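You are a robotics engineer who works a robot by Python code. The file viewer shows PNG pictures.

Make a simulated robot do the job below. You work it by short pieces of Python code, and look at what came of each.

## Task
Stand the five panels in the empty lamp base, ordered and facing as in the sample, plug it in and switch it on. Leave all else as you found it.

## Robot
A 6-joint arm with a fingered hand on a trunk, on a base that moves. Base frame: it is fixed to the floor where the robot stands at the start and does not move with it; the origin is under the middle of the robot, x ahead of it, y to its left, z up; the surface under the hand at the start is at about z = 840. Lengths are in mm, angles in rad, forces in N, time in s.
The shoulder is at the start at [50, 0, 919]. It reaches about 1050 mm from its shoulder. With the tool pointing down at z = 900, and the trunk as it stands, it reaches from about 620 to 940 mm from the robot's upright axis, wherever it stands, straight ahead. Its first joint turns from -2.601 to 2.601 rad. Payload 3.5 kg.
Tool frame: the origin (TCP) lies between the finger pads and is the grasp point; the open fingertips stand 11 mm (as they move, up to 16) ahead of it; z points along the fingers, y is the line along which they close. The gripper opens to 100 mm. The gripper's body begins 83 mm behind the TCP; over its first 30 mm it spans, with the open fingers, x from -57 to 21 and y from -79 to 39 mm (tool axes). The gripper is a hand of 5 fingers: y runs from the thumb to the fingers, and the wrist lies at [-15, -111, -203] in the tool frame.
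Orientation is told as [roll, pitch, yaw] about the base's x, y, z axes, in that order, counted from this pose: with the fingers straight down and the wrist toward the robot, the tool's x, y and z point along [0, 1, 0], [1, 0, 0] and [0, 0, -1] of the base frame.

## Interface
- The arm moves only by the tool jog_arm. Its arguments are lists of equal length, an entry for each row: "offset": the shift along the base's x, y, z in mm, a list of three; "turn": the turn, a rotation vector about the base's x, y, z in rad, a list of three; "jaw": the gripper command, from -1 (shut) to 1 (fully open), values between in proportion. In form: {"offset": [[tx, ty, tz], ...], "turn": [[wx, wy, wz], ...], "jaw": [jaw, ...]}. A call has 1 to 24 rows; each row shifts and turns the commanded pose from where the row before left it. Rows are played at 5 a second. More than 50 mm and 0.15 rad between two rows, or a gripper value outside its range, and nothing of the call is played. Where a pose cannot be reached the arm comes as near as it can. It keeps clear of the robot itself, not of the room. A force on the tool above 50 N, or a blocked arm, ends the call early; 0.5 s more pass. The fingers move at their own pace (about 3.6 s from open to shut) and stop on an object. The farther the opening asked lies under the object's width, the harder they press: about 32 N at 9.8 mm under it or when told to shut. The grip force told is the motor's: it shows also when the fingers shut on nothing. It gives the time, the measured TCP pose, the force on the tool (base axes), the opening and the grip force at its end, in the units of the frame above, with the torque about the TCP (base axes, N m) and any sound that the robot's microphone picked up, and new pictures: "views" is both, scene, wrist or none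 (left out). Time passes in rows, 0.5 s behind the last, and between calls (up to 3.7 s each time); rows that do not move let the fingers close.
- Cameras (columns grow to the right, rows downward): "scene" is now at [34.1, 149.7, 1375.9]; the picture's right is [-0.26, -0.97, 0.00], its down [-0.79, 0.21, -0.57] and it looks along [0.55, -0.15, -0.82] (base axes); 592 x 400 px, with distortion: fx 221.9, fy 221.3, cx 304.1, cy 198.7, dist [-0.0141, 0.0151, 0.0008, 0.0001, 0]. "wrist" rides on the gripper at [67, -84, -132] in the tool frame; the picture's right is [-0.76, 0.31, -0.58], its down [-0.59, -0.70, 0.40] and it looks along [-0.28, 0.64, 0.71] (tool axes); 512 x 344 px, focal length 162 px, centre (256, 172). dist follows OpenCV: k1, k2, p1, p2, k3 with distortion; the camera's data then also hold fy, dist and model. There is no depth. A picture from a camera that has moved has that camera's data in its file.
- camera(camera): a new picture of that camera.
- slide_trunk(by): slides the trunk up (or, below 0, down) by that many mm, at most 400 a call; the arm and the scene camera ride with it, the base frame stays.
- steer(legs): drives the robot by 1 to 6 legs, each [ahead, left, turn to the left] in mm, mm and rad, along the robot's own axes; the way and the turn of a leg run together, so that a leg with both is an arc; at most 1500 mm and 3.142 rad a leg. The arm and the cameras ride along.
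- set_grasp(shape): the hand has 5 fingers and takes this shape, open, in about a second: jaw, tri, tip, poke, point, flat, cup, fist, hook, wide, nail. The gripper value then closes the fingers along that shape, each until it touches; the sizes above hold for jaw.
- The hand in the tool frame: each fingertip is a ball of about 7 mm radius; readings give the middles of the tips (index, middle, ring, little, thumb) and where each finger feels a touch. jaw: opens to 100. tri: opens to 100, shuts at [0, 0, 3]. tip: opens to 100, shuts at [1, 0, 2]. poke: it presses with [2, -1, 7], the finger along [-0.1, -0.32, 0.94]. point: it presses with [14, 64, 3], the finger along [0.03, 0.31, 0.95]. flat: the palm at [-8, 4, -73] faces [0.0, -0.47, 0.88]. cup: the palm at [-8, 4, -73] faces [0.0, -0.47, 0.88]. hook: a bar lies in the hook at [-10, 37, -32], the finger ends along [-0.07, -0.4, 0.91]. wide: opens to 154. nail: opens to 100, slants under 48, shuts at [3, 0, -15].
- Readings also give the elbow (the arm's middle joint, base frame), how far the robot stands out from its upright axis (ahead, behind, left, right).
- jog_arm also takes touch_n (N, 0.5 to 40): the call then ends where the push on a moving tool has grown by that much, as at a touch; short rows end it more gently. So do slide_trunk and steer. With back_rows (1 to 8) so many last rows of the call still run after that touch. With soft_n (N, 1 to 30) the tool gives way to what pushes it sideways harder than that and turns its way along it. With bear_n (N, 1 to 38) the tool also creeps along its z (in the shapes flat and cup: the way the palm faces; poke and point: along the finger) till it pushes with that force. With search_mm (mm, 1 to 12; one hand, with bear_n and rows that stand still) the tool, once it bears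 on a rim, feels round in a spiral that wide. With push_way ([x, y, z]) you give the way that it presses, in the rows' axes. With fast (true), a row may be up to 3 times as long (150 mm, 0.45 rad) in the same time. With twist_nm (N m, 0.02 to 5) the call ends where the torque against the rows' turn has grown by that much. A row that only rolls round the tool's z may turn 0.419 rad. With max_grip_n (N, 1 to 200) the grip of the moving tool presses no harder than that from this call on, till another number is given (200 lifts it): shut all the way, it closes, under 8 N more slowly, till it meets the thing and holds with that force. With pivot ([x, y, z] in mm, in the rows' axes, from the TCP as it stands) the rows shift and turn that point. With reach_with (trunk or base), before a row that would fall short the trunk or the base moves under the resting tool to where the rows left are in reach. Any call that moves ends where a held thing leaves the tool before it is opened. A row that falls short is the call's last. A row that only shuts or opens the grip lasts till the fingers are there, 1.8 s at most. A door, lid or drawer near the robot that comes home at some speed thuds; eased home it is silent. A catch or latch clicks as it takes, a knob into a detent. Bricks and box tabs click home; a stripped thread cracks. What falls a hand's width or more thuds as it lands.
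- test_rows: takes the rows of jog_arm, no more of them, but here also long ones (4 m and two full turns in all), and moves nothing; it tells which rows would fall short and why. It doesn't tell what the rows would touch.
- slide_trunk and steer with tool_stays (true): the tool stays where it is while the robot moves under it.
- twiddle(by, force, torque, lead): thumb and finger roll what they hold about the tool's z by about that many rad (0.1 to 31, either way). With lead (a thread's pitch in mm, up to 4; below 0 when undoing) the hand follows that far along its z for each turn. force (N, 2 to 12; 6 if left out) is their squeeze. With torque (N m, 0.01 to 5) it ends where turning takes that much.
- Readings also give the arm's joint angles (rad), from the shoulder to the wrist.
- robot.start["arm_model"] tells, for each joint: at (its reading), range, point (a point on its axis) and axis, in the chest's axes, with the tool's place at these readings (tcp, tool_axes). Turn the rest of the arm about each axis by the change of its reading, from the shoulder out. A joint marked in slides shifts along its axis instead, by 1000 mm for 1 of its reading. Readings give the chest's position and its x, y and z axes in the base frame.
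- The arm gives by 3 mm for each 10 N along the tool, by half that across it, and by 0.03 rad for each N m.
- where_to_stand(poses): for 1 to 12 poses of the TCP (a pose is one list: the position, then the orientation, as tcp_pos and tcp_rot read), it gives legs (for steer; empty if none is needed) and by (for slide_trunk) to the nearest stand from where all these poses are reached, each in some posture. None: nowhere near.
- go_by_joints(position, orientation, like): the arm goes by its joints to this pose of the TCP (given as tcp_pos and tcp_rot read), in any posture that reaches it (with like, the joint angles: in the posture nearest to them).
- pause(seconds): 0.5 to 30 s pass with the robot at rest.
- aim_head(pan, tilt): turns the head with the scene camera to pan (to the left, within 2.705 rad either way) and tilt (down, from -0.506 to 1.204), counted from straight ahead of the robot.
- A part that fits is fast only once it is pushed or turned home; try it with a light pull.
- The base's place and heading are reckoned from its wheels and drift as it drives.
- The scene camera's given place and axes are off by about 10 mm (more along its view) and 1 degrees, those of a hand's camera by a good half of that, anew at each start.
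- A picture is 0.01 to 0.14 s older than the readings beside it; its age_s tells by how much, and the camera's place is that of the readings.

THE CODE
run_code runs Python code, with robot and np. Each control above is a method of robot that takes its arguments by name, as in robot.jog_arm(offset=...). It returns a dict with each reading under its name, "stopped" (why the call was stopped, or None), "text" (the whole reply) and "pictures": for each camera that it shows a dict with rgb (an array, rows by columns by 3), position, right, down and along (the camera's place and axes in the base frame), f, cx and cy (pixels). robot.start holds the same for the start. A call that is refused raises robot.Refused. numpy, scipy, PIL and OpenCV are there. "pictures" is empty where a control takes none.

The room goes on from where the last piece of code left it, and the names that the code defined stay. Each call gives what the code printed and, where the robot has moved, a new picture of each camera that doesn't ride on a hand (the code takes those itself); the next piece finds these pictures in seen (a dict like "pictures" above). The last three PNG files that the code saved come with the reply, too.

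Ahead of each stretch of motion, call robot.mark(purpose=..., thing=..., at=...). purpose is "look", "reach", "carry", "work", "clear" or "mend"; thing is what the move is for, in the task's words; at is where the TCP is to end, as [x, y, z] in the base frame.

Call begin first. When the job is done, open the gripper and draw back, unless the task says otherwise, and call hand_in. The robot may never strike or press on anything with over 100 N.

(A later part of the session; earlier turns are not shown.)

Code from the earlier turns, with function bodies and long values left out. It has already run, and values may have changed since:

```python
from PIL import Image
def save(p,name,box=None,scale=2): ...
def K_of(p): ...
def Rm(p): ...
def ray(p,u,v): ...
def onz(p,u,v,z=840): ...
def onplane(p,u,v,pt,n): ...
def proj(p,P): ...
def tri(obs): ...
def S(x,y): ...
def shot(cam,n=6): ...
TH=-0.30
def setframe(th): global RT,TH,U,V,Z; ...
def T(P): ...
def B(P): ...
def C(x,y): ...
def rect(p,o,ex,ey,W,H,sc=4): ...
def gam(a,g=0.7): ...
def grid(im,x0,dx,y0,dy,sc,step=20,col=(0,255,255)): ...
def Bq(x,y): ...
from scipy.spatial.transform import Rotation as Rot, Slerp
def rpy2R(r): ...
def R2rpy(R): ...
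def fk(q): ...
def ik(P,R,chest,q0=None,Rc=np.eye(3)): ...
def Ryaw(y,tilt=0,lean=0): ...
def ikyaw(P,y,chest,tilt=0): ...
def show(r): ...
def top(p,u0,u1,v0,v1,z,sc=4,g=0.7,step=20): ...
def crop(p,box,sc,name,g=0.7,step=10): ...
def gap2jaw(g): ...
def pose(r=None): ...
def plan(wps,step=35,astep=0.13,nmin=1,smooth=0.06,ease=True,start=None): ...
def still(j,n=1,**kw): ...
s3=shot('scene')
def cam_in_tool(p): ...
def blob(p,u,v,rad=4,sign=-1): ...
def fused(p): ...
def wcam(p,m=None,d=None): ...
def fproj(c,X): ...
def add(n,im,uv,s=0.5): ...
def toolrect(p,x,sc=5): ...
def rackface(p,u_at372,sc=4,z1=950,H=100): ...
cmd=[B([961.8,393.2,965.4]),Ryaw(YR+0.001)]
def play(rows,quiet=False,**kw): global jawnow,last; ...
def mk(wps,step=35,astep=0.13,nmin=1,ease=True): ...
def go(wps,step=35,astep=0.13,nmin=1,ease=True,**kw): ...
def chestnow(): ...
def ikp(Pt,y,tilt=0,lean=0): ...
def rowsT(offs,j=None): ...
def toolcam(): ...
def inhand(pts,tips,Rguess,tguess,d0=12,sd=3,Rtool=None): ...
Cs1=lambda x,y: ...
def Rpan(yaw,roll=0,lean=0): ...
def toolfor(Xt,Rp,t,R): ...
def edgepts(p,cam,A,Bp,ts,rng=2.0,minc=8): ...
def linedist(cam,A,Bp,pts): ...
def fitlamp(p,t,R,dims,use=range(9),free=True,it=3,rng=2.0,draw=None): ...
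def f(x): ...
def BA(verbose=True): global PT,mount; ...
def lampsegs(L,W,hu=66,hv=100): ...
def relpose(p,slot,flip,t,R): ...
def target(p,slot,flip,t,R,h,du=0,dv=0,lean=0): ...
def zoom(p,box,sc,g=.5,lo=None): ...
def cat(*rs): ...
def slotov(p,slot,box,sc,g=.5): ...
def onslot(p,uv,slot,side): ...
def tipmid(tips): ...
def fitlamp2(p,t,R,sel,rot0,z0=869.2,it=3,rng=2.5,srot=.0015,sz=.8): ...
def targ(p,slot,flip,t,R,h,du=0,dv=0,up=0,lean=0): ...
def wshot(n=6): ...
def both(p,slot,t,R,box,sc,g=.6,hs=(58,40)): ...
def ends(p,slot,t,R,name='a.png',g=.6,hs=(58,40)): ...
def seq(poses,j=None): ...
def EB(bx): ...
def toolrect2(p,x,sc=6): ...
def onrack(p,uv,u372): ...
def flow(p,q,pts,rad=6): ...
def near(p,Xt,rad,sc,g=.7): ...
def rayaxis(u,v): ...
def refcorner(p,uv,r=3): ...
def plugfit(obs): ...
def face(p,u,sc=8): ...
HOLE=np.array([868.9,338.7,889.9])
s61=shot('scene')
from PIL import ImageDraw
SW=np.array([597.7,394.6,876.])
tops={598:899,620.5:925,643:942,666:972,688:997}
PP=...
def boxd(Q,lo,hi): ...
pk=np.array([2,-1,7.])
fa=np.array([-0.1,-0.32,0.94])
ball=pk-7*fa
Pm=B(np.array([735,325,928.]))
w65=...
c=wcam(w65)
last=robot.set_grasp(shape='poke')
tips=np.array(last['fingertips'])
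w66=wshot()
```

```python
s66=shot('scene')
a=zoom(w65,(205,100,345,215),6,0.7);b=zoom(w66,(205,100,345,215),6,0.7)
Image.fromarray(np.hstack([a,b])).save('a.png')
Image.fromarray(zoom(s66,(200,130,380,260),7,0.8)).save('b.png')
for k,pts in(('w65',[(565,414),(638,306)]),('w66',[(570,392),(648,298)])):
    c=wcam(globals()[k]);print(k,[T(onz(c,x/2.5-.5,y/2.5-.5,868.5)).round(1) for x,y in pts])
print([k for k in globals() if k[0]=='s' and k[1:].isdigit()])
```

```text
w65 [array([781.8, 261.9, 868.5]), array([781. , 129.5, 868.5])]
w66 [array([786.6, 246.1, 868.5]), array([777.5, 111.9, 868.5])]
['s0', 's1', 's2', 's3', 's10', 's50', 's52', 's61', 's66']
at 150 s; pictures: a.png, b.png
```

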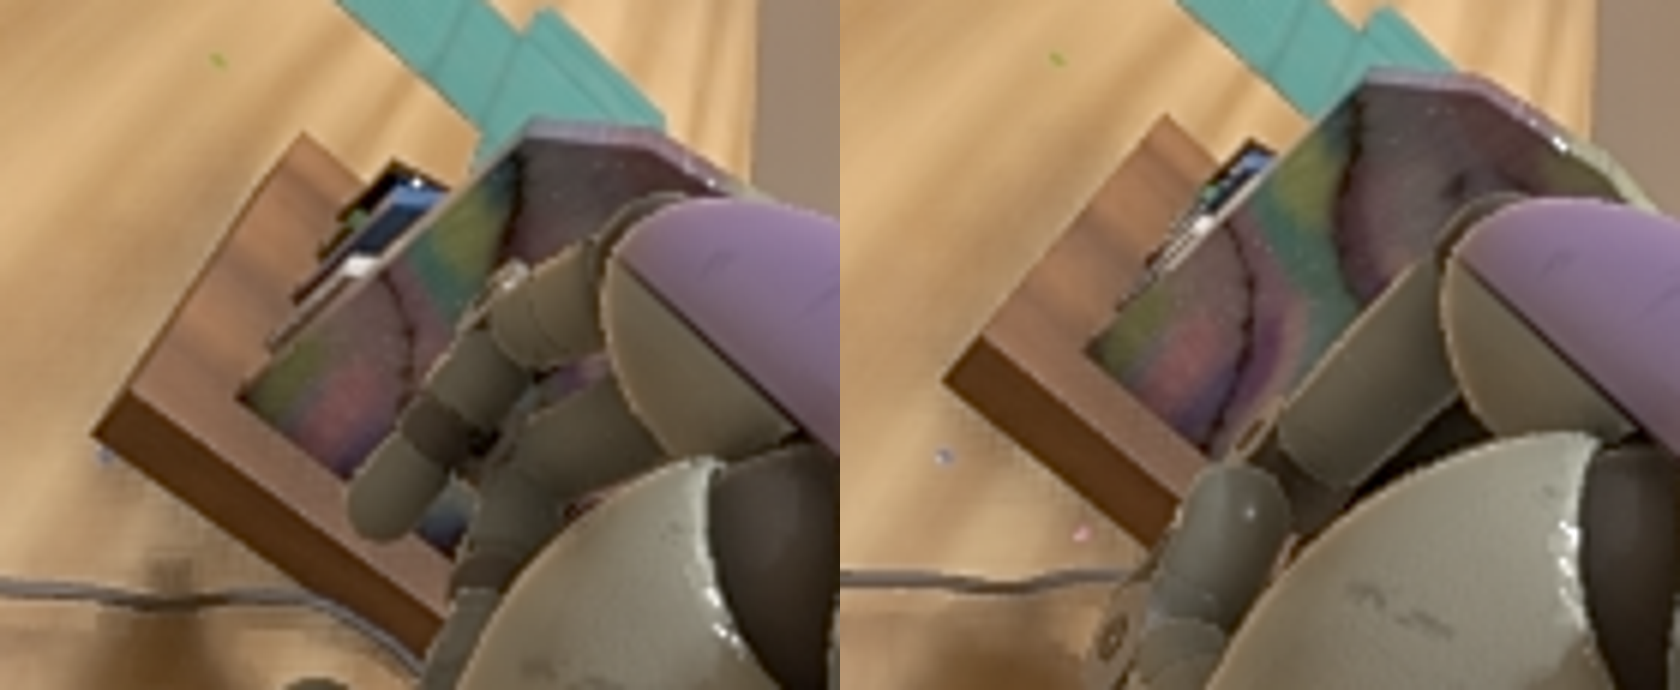

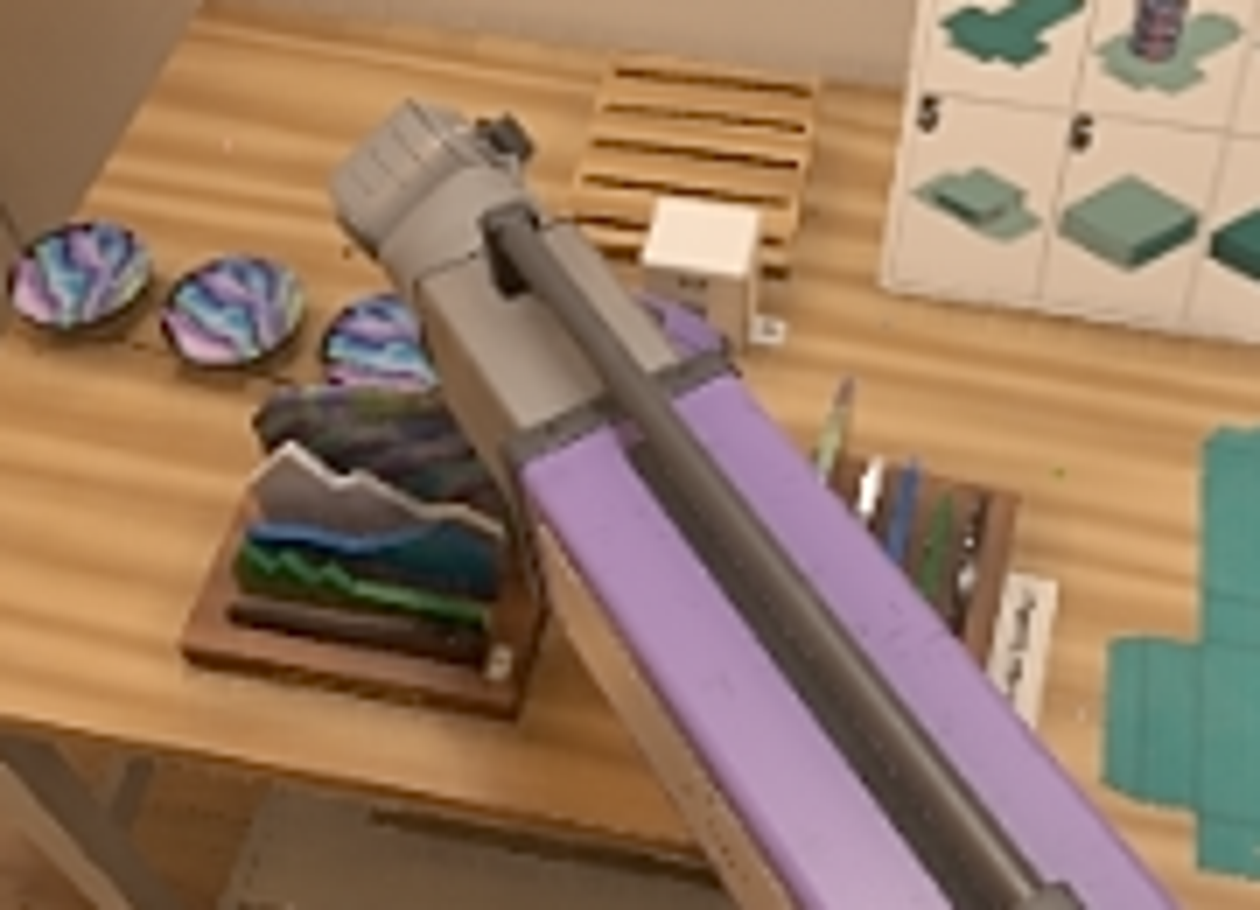

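```python
Rs=Ryaw(TH-1.3,0.2,-0.1);ballc=tips[0]
Pt=B(SW+[0,0,7])-Rs@ballc   # TCP at touch
print(T(Pt))
wps=[(B(np.array([650,340,926.])),Ryaw(TH-1.42,0.17,-0.06),None),(Pt+B(np.array([2,-8,30.])),Rs,None),(Pt+B(np.array([0,0,12.])),Rs,None)]
rows=mk(wps,step=28)
P,R=cmd[0].copy(),cmd[1].copy()
for o,t in zip(rows['offset'],rows['turn']):
    P=P+o;R=Rot.from_rotvec(t).as_matrix()@R
    Q=(np.array([B(p) for p in PP])-P)@R
    print(T(P).round(0),'hand',boxd(Q,[-58,-55,-127],[23,40,-28]).round(0),'body',boxd(Q,[-58,-85,-140],[25,40,-83]).round(0),'cam',np.linalg.norm(Q-[67,-84,-132],axis=1).min().round(0),'tip',np.linalg.norm(Q-ballc,axis=1).min().round(0))
print(robot.test_rows(**rows)['text'])
```

```text
[594.131 398.484 883.263]
[722. 327. 928.] hand 25.0 body 11.0 cam 107.0 tip 90.0
[696. 332. 927.] hand 18.0 body 11.0 cam 83.0 tip 79.0
[670. 336. 926.] hand 12.0 body 15.0 cam 68.0 tip 74.0
[647. 345. 925.] hand 7.0 body 37.0 cam 64.0 tip 66.0
[627. 361. 921.] hand 8.0 body 46.0 cam 68.0 tip 50.0
[608. 379. 916.] hand 19.0 body 58.0 cam 79.0 tip 32.0
[596. 394. 904.] hand 12.0 body 61.0 cam 84.0 tip 17.0
[594. 398. 895.] hand 7.0 body 55.0 cam 79.0 tip 13.0
every row is in reach
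fingertips at the last pose, as now bent (base frame): [[689.0, 202.0, 895.0], [673.0, 219.0, 920.0], [658.0, 225.0, 924.0], [644.0, 224.0, 926.0], [693.0, 208.0, 932.0]]
at 150 s; pictures: scene
```

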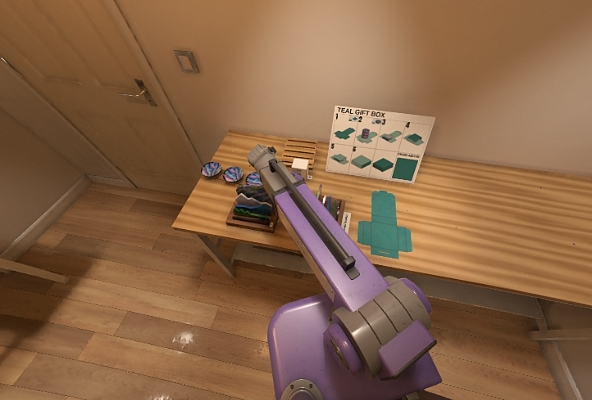

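```python
Pa=Pt+B(np.array([0,0,12.]))
robot.mark(purpose='reach',thing='lamp switch',at=[float(x) for x in Pa])
wps=[(B(np.array([648,338,936.])),Ryaw(TH-1.42,0.17,-0.08),None),(Pt+B(np.array([2,-8,30.])),Rs,None),(Pa,Rs,None)]
rows=mk(wps,step=28);t=robot.test_rows(**rows)['text'];print(t)
if t.startswith('every'):
    play(rows)
    w67=wshot();c=wcam(w67);print('ball',T(c['P']+c['R']@np.array(last['fingertips'][0])))
    save(dict(rgb=gam(w67['rgb'])),'w67.png',None,2.5)
    im=Image.fromarray(zoom(w67,(230,185,310,265),10,0.6));d=ImageDraw.Draw(im)
    for X in([588,389.5,876],[588,400.7,876],[607.6,389.5,876],[607.6,400.7,876],[576.5,381.3,868.7],[710.5,381.3,868.7]):
        x,y=fproj(c,B(np.array(X,float)))[0];x=(x+.5-230)*10;y=(y+.5-185)*10;d.ellipse([x-3,y-3,x+3,y+3],fill=(0,255,0))
    im.save('b.png')
```

```text
every row is in reach
fingertips at the last pose, as now bent (base frame): [[689.0, 202.0, 895.0], [673.0, 219.0, 920.0], [658.0, 225.0, 924.0], [644.0, 224.0, 926.0], [692.0, 208.0, 932.0]]
{'stopped': None, 'time_s': 151.5, 'tcp_pos': [688.3, 206.3, 895.3], 'tcp_rot': [0.197, -0.098, -1.621], 'wrist_force': [-0.4, -0.2, 1.3], 'wrist_torque': [-0.03, 0.01, -0.01], 'finger_gap': 0.1, 'finger_force': 0.0, 'joint angles': [-0.651, 1.342, 0.0, 0.037, -0.618, -1.801, 2.477], 'chest position': [239.8, -29.9, 1197.9], 'robot x, y, heading': [239.8, -30.2, 0.141]}
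T [596.592 400.492 895.3  ]
joints allow a turn about the tool's z of [0.524, -0.349]
cmd [594.131 398.484 895.263] meas-cmd [2.461 2.009 0.037] [ 0.     0.004 -0.001] tips [[3.6, 1.3, 0.2], [-9.4, -12.3, -31.9], [-24.0, -15.6, -40.8], [-34.7, -16.4, -48.3], [5.3, -2.8, -39.3]]
ball [600.292 399.347 895.921]
at 152 s; pictures: scene, w67.png, b.png
```

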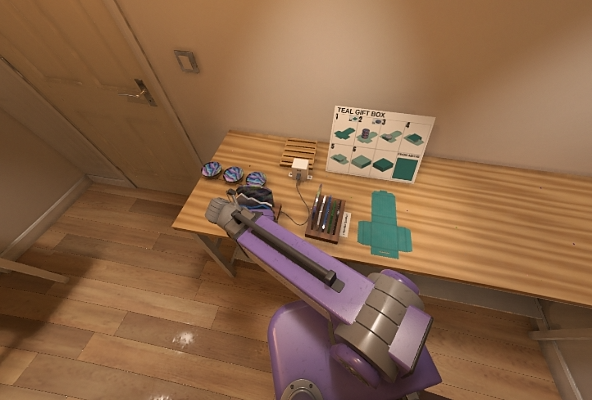

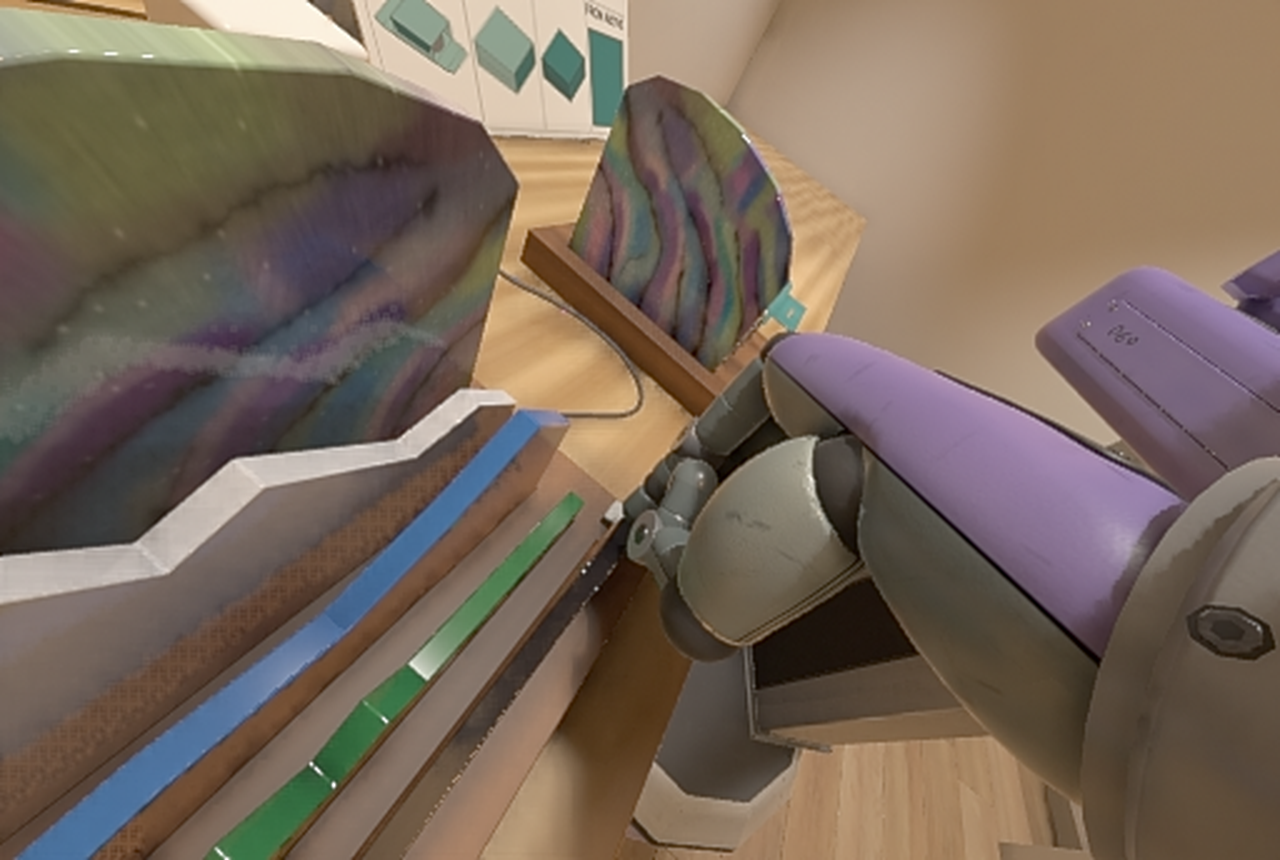

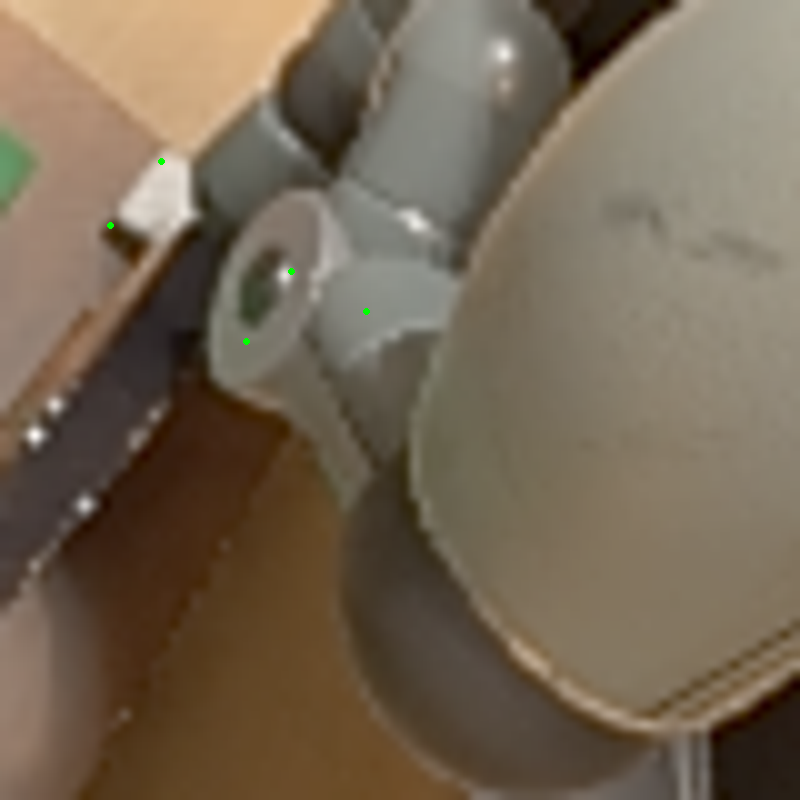

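```python
robot.mark(purpose='work',thing='lamp switch',at=[float(x) for x in cmd[0]+B(np.array([-2.5,-5.5,-17]))])
play(rowsT([(-2,-4.5,-2),(-0.7,-1.5,-5),(0,0,-4)]+[(0,0,-2)]*6+[(0,-1,8),(0,-3,14)]),touch_n=9,back_rows=2)
print(last['text'])
w68=wshot();c=wcam(w68);print('ball',T(c['P']+c['R']@np.array(last['fingertips'][0])))
save(dict(rgb=gam(w68['rgb'])),'w68.png',None,2.5)
```

```text
{'stopped': None, 'time_s': 154.5, 'tcp_pos': [680.3, 196.3, 902.8], 'tcp_rot': [0.199, -0.095, -1.621], 'wrist_force': [0.4, 0.2, 0.1], 'wrist_torque': [-0.01, 0.01, 0.05], 'finger_gap': 0.1, 'finger_force': 0.0, 'joint angles': [-0.648, 1.351, 0.0, 0.023, -0.618, -1.805, 2.466], 'chest position': [239.7, -29.9, 1197.9], 'robot x, y, heading': [239.7, -30.2, 0.141]}
T [591.905 388.575 902.8  ]
joints allow a turn about the tool's z of [0.698, -0.175]
a touch in row 8; it went on from row 10 
heard click
cmd [591.431 388.484 894.263] meas-cmd [0.474 0.091 8.537] [ 0.003  0.002 -0.001] tips [[3.6, 1.3, 0.2], [-9.4, -12.3, -31.9], [-24.0, -15.6, -40.8], [-34.7, -16.4, -48.3], [6.3, -3.9, -38.7]]
time_s: 154.5
tcp_pos: [680.3, 196.3, 902.8]
tcp_rot: [0.199, -0.095, -1.621]
wrist_force: [0.4, 0.2, 0.1]
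wrist_torque: [-0.01, 0.01, 0.05]
finger_gap: 0.1
finger_force: 0.0
shape: poke
fingertips: [[3.6, 1.3, 0.2], [-9.4, -12.3, -31.9], [-24.0, -15.6, -40.8], [-34.7, -16.4, -48.3], [6.3, -3.9, -38.7]]
joint angles: [-0.648, 1.351, 0.0, 0.023, -0.618, -1.805, 2.466]
elbow: [563.8, 257.4, 1108.6]
joints allow a turn about the tool's z of: [0.698, -0.175]
a touch in row 8; it went on from row 10
trunk travel left (down, up): [-693.0, 17.0]
robot x, y, heading: [239.7, -30.2, 0.141]
stands out: [547.0, 351.0, 361.0, 310.0]
chest position: [239.7, -29.9, 1197.9]
chest axes: [[0.9893, 0.1458, -0.0003], [-0.1458, 0.9893, -0.0013], [0.0001, 0.0013, 1.0]]
head pan, tilt: [-0.258, 0.962]
heard: click
ball [595.921 388.091 903.544]
at 154 s; pictures: scene, w68.png
```

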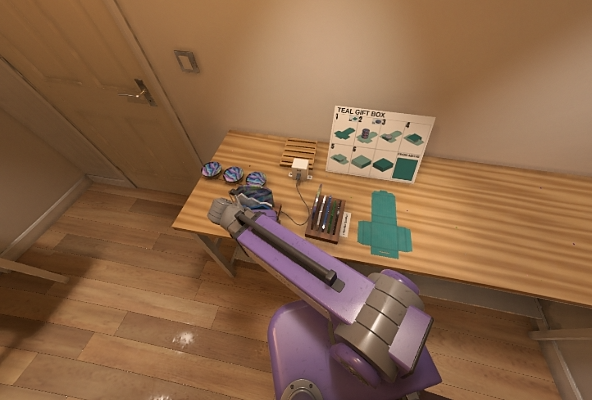

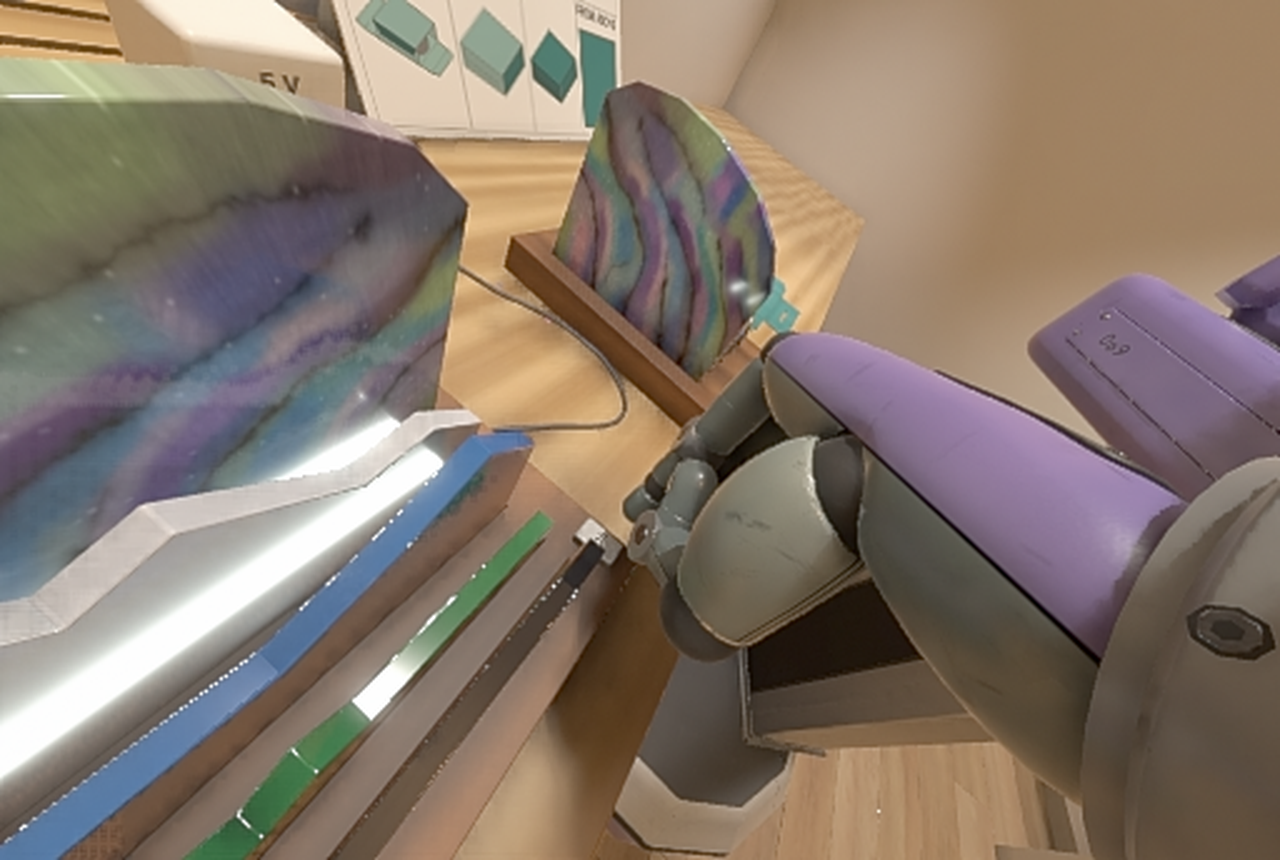

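```python
cmd[0],cmd[1]=pose()
Pe=B(np.array([440,520,1000.]))
wps=[(B(np.array([580,396,935.])),None,None),(Pe,Ryaw(TH-1.1,0.1,-0.05),None)]
rows=mk(wps,step=35);t=robot.test_rows(**rows)['text'];print(t)
P,R=cmd[0].copy(),cmd[1].copy();mins=[]
for o,w in zip(rows['offset'],rows['turn']):
    P=P+o;R=Rot.from_rotvec(w).as_matrix()@R
    Q=(np.array([B(p) for p in PP])-P)@R
    mins.append((boxd(Q,[-58,-55,-127],[23,40,-28]).round(0),np.linalg.norm(Q-[67,-84,-132],axis=1).min().round(0),np.linalg.norm(Q-ballc,axis=1).min().round(0)))
print(np.array(mins).T, ikp(T(Pe),-1.1,0.1,-0.05))
if t.startswith('every') and np.array(mins).min()>8:
    robot.mark(purpose='clear',thing='lamp switch',at=[float(x) for x in Pe])
    play(rows)
    if not last['stopped']:
        last=robot.set_grasp(shape='jaw');jawnow=1.0;print(last['text'])
    w69=wshot();s69=shot('scene',8)
    save(dict(rgb=gam(w69['rgb'])),'w69.png',None,2.5)
    Image.fromarray(zoom(s69,(190,125,400,265),7,0.8)).save('b.png')
```

```text
would fall short: row 6, 7 (row 6: joint 5 at its end (1 is at the shoulder); short by 9.0 mm and 0.017 rad; no clear posture reaches the last pose from here; it does with the base -71.0 mm ahead and 71.0 to the left; it does with the tool turned by [0.262, 0.052, 0.017] rad about the base axes; with reach_with the robot looks for a place from which the rows are in reach)
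fingertips at the last pose, as now bent (base frame): [[579.0, 366.0, 1000.0], [561.0, 379.0, 1030.0], [545.0, 380.0, 1037.0], [533.0, 379.0, 1043.0], [577.0, 374.0, 1038.0]]
[[ 29.  56.  75.  97. 120. 144. 168. 177.]
 [100. 127. 154. 179. 206. 235. 265. 277.]
 [ 26.  46.  69.  93. 118. 144. 170. 180.]] [-0.995  1.565  0.     0.074 -0.505 -2.072  2.447]
at 154 s; pictures: scene
```

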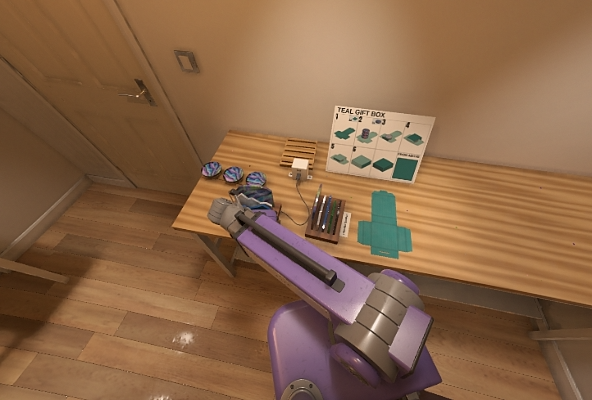

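```python
Pe=B(np.array([440,520,990.]))
wps=[(B(np.array([580,396,935.])),None,None),(Pe,Ryaw(TH-0.9,0.12,0.0),None)]
rows=mk(wps,step=35);t=robot.test_rows(**rows)['text'];print(t)
P,R=cmd[0].copy(),cmd[1].copy();mins=[]
for o,w in zip(rows['offset'],rows['turn']):
    P=P+o;R=Rot.from_rotvec(w).as_matrix()@R
    Q=(np.array([B(p) for p in PP])-P)@R
    mins.append((boxd(Q,[-58,-55,-127],[23,40,-28]).round(0),np.linalg.norm(Q-[67,-84,-132],axis=1).min().round(0),np.linalg.norm(Q-ballc,axis=1).min().round(0)))
sweep=boxd(Q,[-75,-100,-130],[70,120,30])
print(np.array(mins).T, ikp(T(Pe),-0.9,0.12,0.0),'room for any finger sweep',sweep)
if t.startswith('every') and np.array(mins).min()>8 and sweep>10:
    robot.mark(purpose='clear',thing='lamp switch',at=[float(x) for x in Pe])
    play(rows)
    if not last['stopped']:
        last=robot.set_grasp(shape='jaw');jawnow=1.0;print(last['text'])
    w69=wshot();s69=shot('scene',8)
    save(dict(rgb=gam(w69['rgb'])),'w69.png',None,2.5)
    Image.fromarray(zoom(s69,(190,125,400,265),7,0.8)).save('b.png')
```

```text
every row is in reach
fingertips at the last pose, as now bent (base frame): [[579.0, 366.0, 990.0], [559.0, 374.0, 1020.0], [543.0, 372.0, 1027.0], [532.0, 367.0, 1033.0], [576.0, 371.0, 1029.0]]
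[[ 29.  55.  72.  92. 113. 135. 157. 167.]
 [100. 128. 156. 184. 213. 243. 272. 284.]
 [ 26.  45.  66.  90. 114. 139. 164. 174.]] [-1.014  1.555  0.     0.043 -0.551 -1.925  2.304] room for any finger sweep 62.42282943281692
{'stopped': None, 'time_s': 156.7, 'tcp_pos': [576.9, 367.5, 989.7], 'tcp_rot': [0.123, -0.002, -1.199], 'wrist_force': [-1.3, -0.2, 0.5], 'wrist_torque': [-0.03, 0.0, -0.01], 'finger_gap': 0.1, 'finger_force': 0.0, 'joint angles': [-1.009, 1.555, 0.0, 0.042, -0.555, -1.922, 2.297], 'chest position': [238.5, -29.0, 1197.7], 'robot x, y, heading': [239.8, -30.2, 0.141]}
T [442.53  521.572 989.7  ]
joints allow a turn about the tool's z of [0.175, -0.349]
cmd [440. 520. 990.] meas-cmd [ 2.53   1.572 -0.3  ] [-0.001 -0.004  0.001] tips [[3.6, 1.3, 0.2], [-9.4, -12.3, -31.9], [-24.0, -15.6, -40.8], [-34.7, -16.4, -48.3], [6.3, -3.9, -38.7]]
time_s: 157.6
tcp_pos: [576.8, 367.9, 990.2]
tcp_rot: [0.123, 0.0, -1.199]
wrist_force: [-0.1, 0.5, 1.4]
wrist_torque: [0.04, -0.05, 0.02]
finger_gap: 96.5
finger_force: 0.1
shape: jaw
fingertips: [[5.5, 53.4, 0.1], [-12.0, 51.6, 5.6], [-26.9, 50.5, 1.8], [-43.0, 46.1, -16.7], [-0.4, -54.8, 3.2]]
joint angles: [-1.011, 1.557, 0.0, 0.042, -0.555, -1.922, 2.297]
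elbow: [457.3, 362.5, 1191.7]
trunk travel left (down, up): [-693.0, 17.0]
robot x, y, heading: [239.8, -30.2, 0.141]
stands out: [431.0, 351.0, 507.0, 310.0]
chest position: [238.5, -29.0, 1197.7]
chest axes: [[0.9893, 0.1458, -0.0001], [-0.1458, 0.9893, -0.0017], [-0.0002, 0.0017, 1.0]]
head pan, tilt: [-0.258, 0.962]
at 158 s; pictures: scene, w69.png, b.png
```

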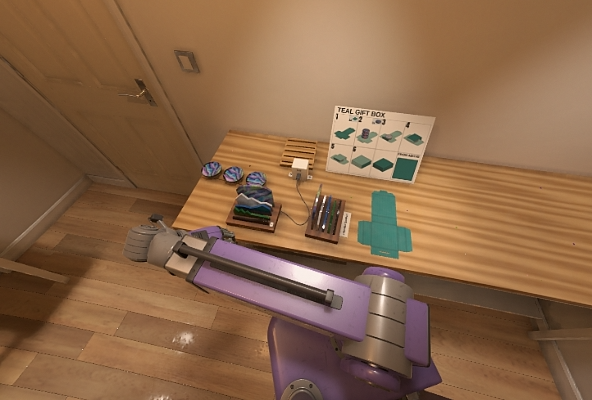

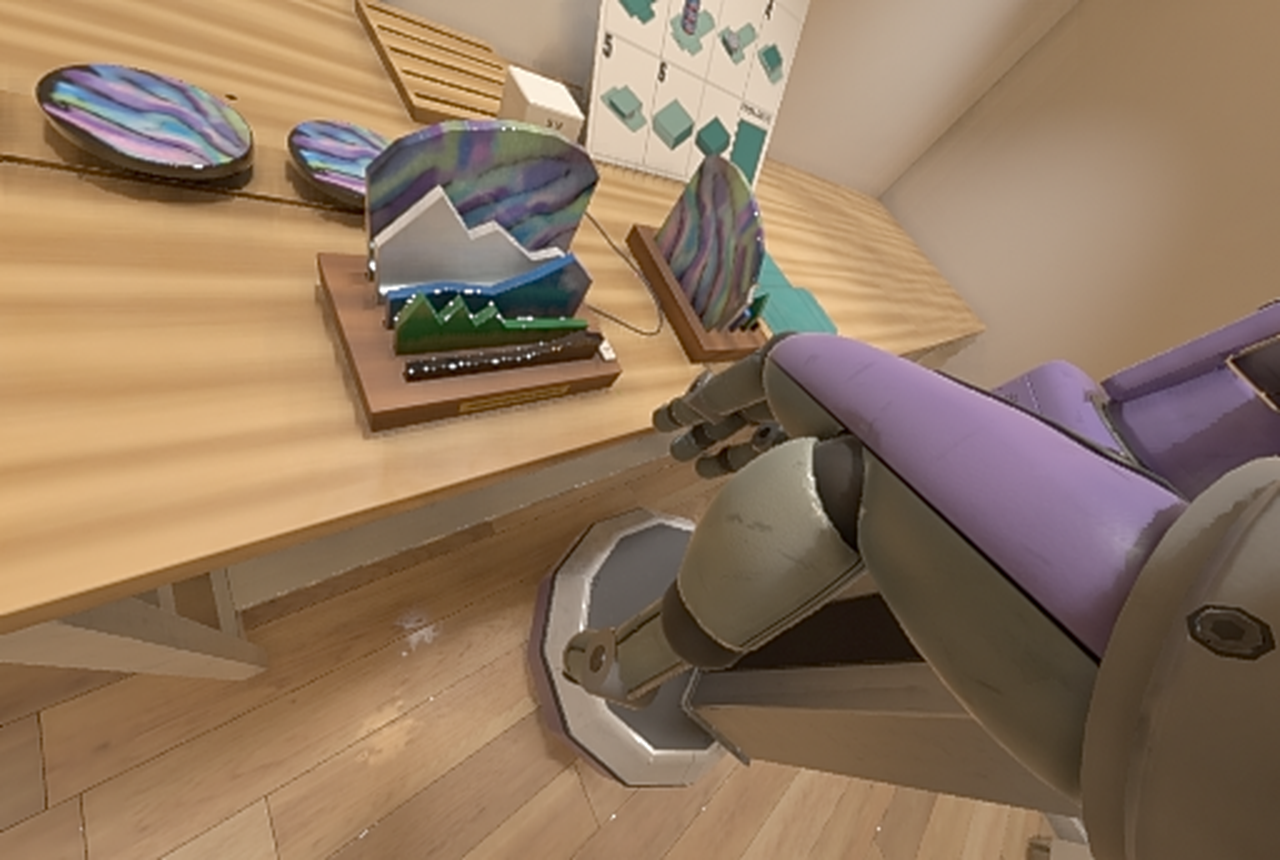

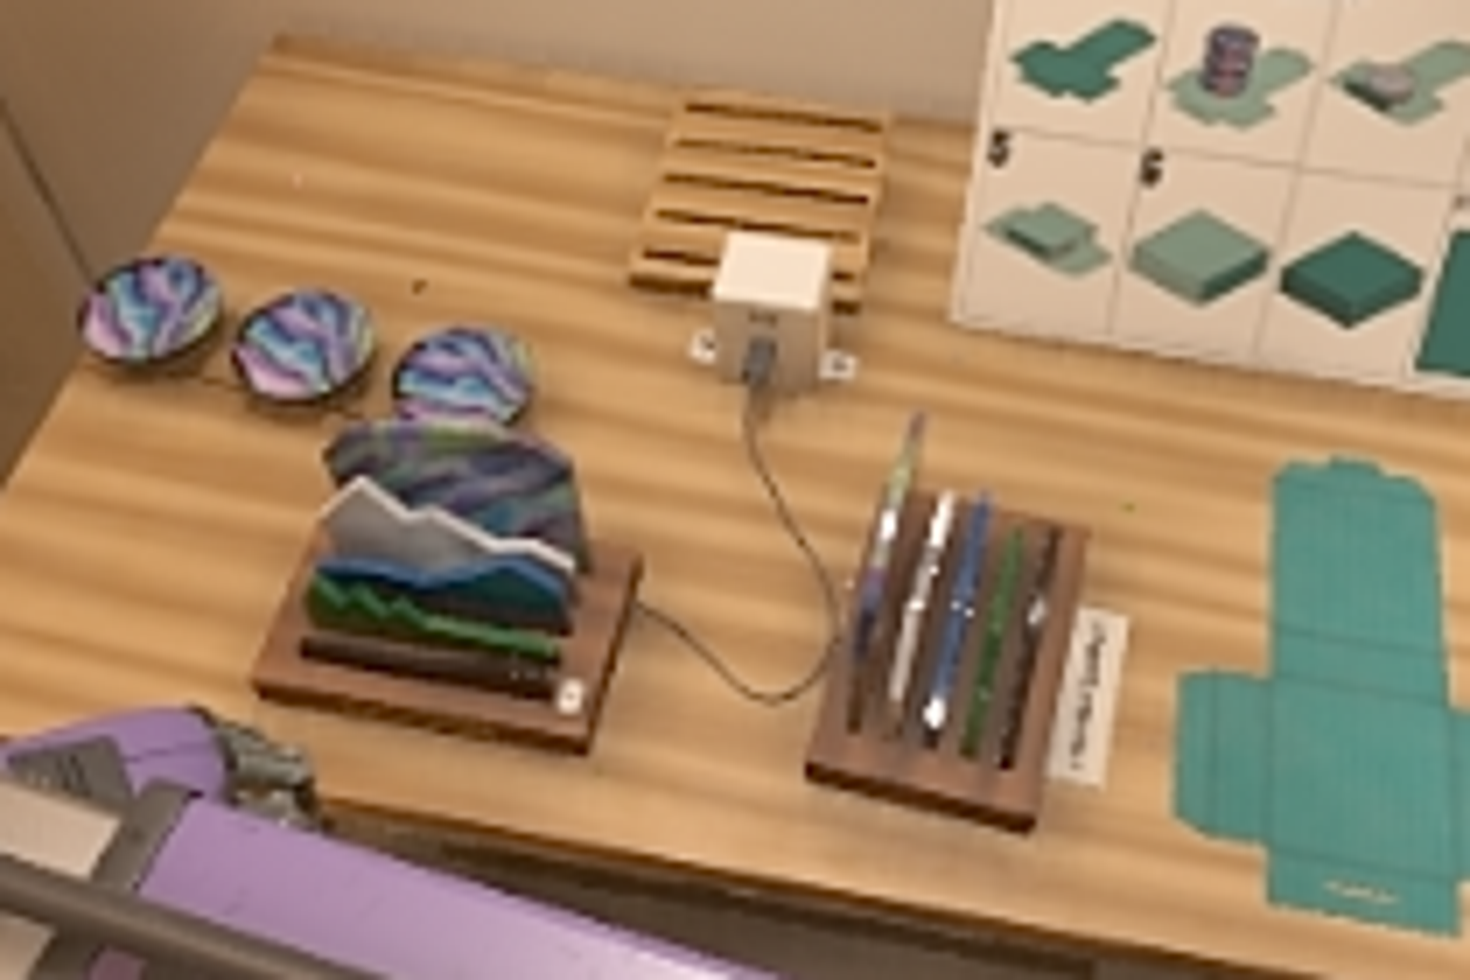

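```python
def raw(p,box,sc): return np.array(Image.fromarray(gam(p['rgb'],0.8)).crop(box).resize(((box[2]-box[0])*sc,(box[3]-box[1])*sc),Image.BICUBIC))
box=(220,178,290,238)
Image.fromarray(np.hstack([raw(s61,box,10),raw(s69,box,10)])).save('a.png')
for k in('s61','s66','s69'):
    a=globals()[k]['rgb'];print(k,'sky',a[189:196,250:266].mean((0,1)).round(0),'table',a[150:160,235:255].mean((0,1)).round(0))
for k in('s0','s1','s2','s3','s10','s50','s52','s69'):
    print(k,np.round(globals()[k]['position'],0))
box=(195,130,375,255)
Image.fromarray(np.hstack([raw(s3,box,5),raw(s69,box,5)])).save('b.png')
c=wcam(w69);print('sample near corners',[T(onz(c,x/2.5-.5,y/2.5-.5,868.5)).round(0) for x,y in[(634,224),(702,348)]],'lamp corners',[T(onz(c,x/2.5-.5,y/2.5-.5,868.7)).round(0) for x,y in[(317,253),(369,414),(621,370)]])
```

```text
s61 sky [56. 46. 45.] table [178. 122.  68.]
s66 sky [52. 41. 38.] table [168. 122.  79.]
s69 sky [65. 62. 67.] table [178. 122.  68.]
s0 [  34.  150. 1376.]
s1 [ 251.  122. 1376.]
s2 [ 251.  122. 1654.]
s3 [ 251.  123. 1654.]
s10 [ 251.  124. 1654.]
s50 [ 251.  124. 1654.]
s52 [ 251.  124. 1654.]
s69 [ 250.  125. 1654.]
sample near corners [array([789., 241., 868.]), array([594., 257., 868.])] lamp corners [array([711., 581., 869.]), array([578., 584., 869.]), array([582., 382., 869.])]
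at 158 s; pictures: a.png, b.png
```

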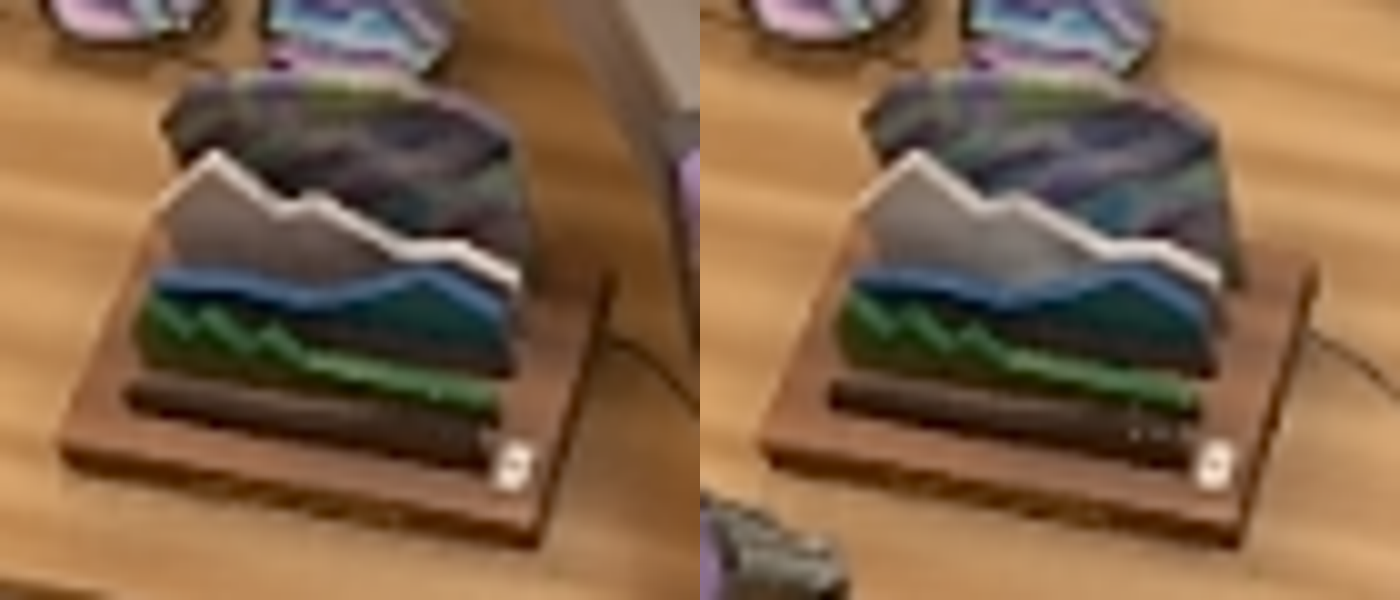

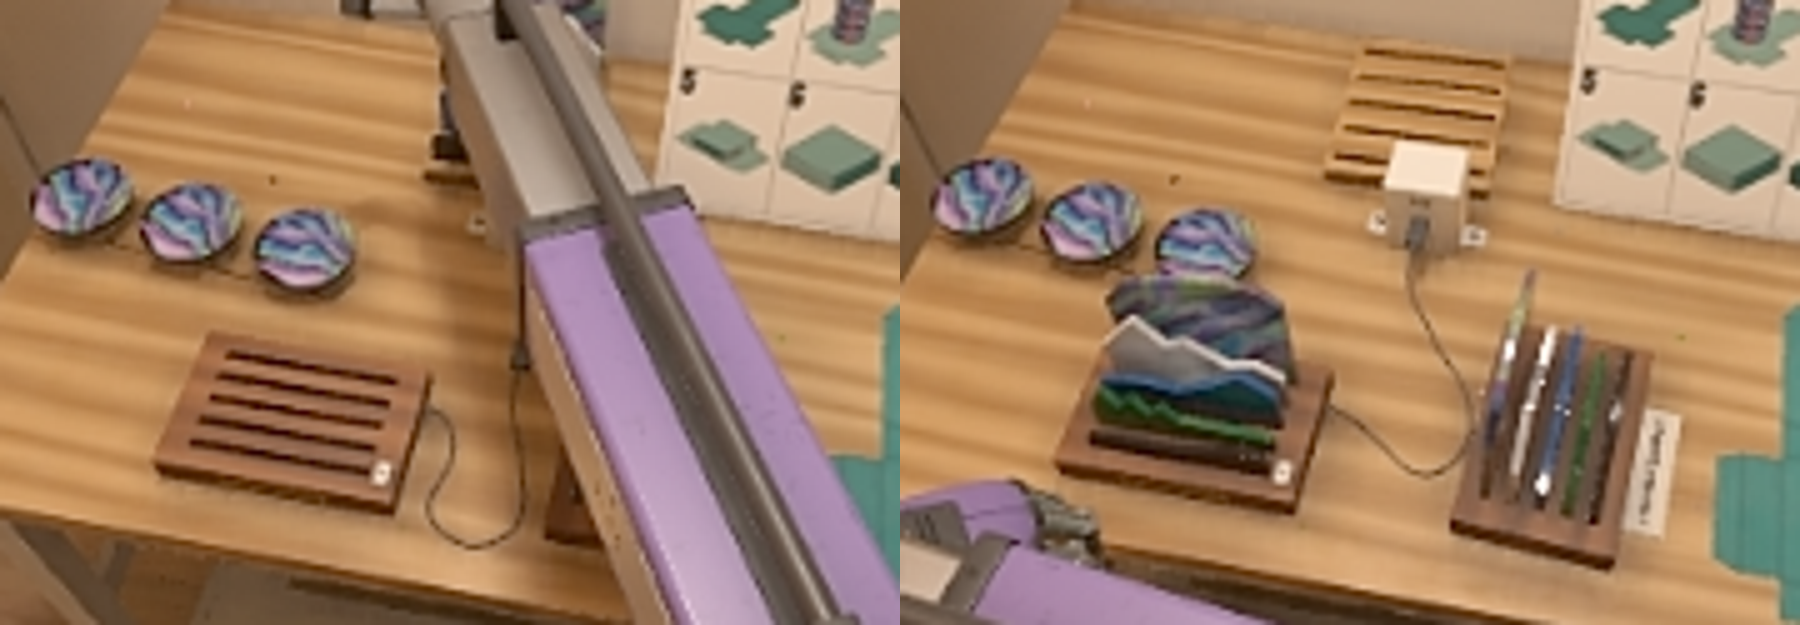

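Request:
hand_in()

```text
Handed in.
```

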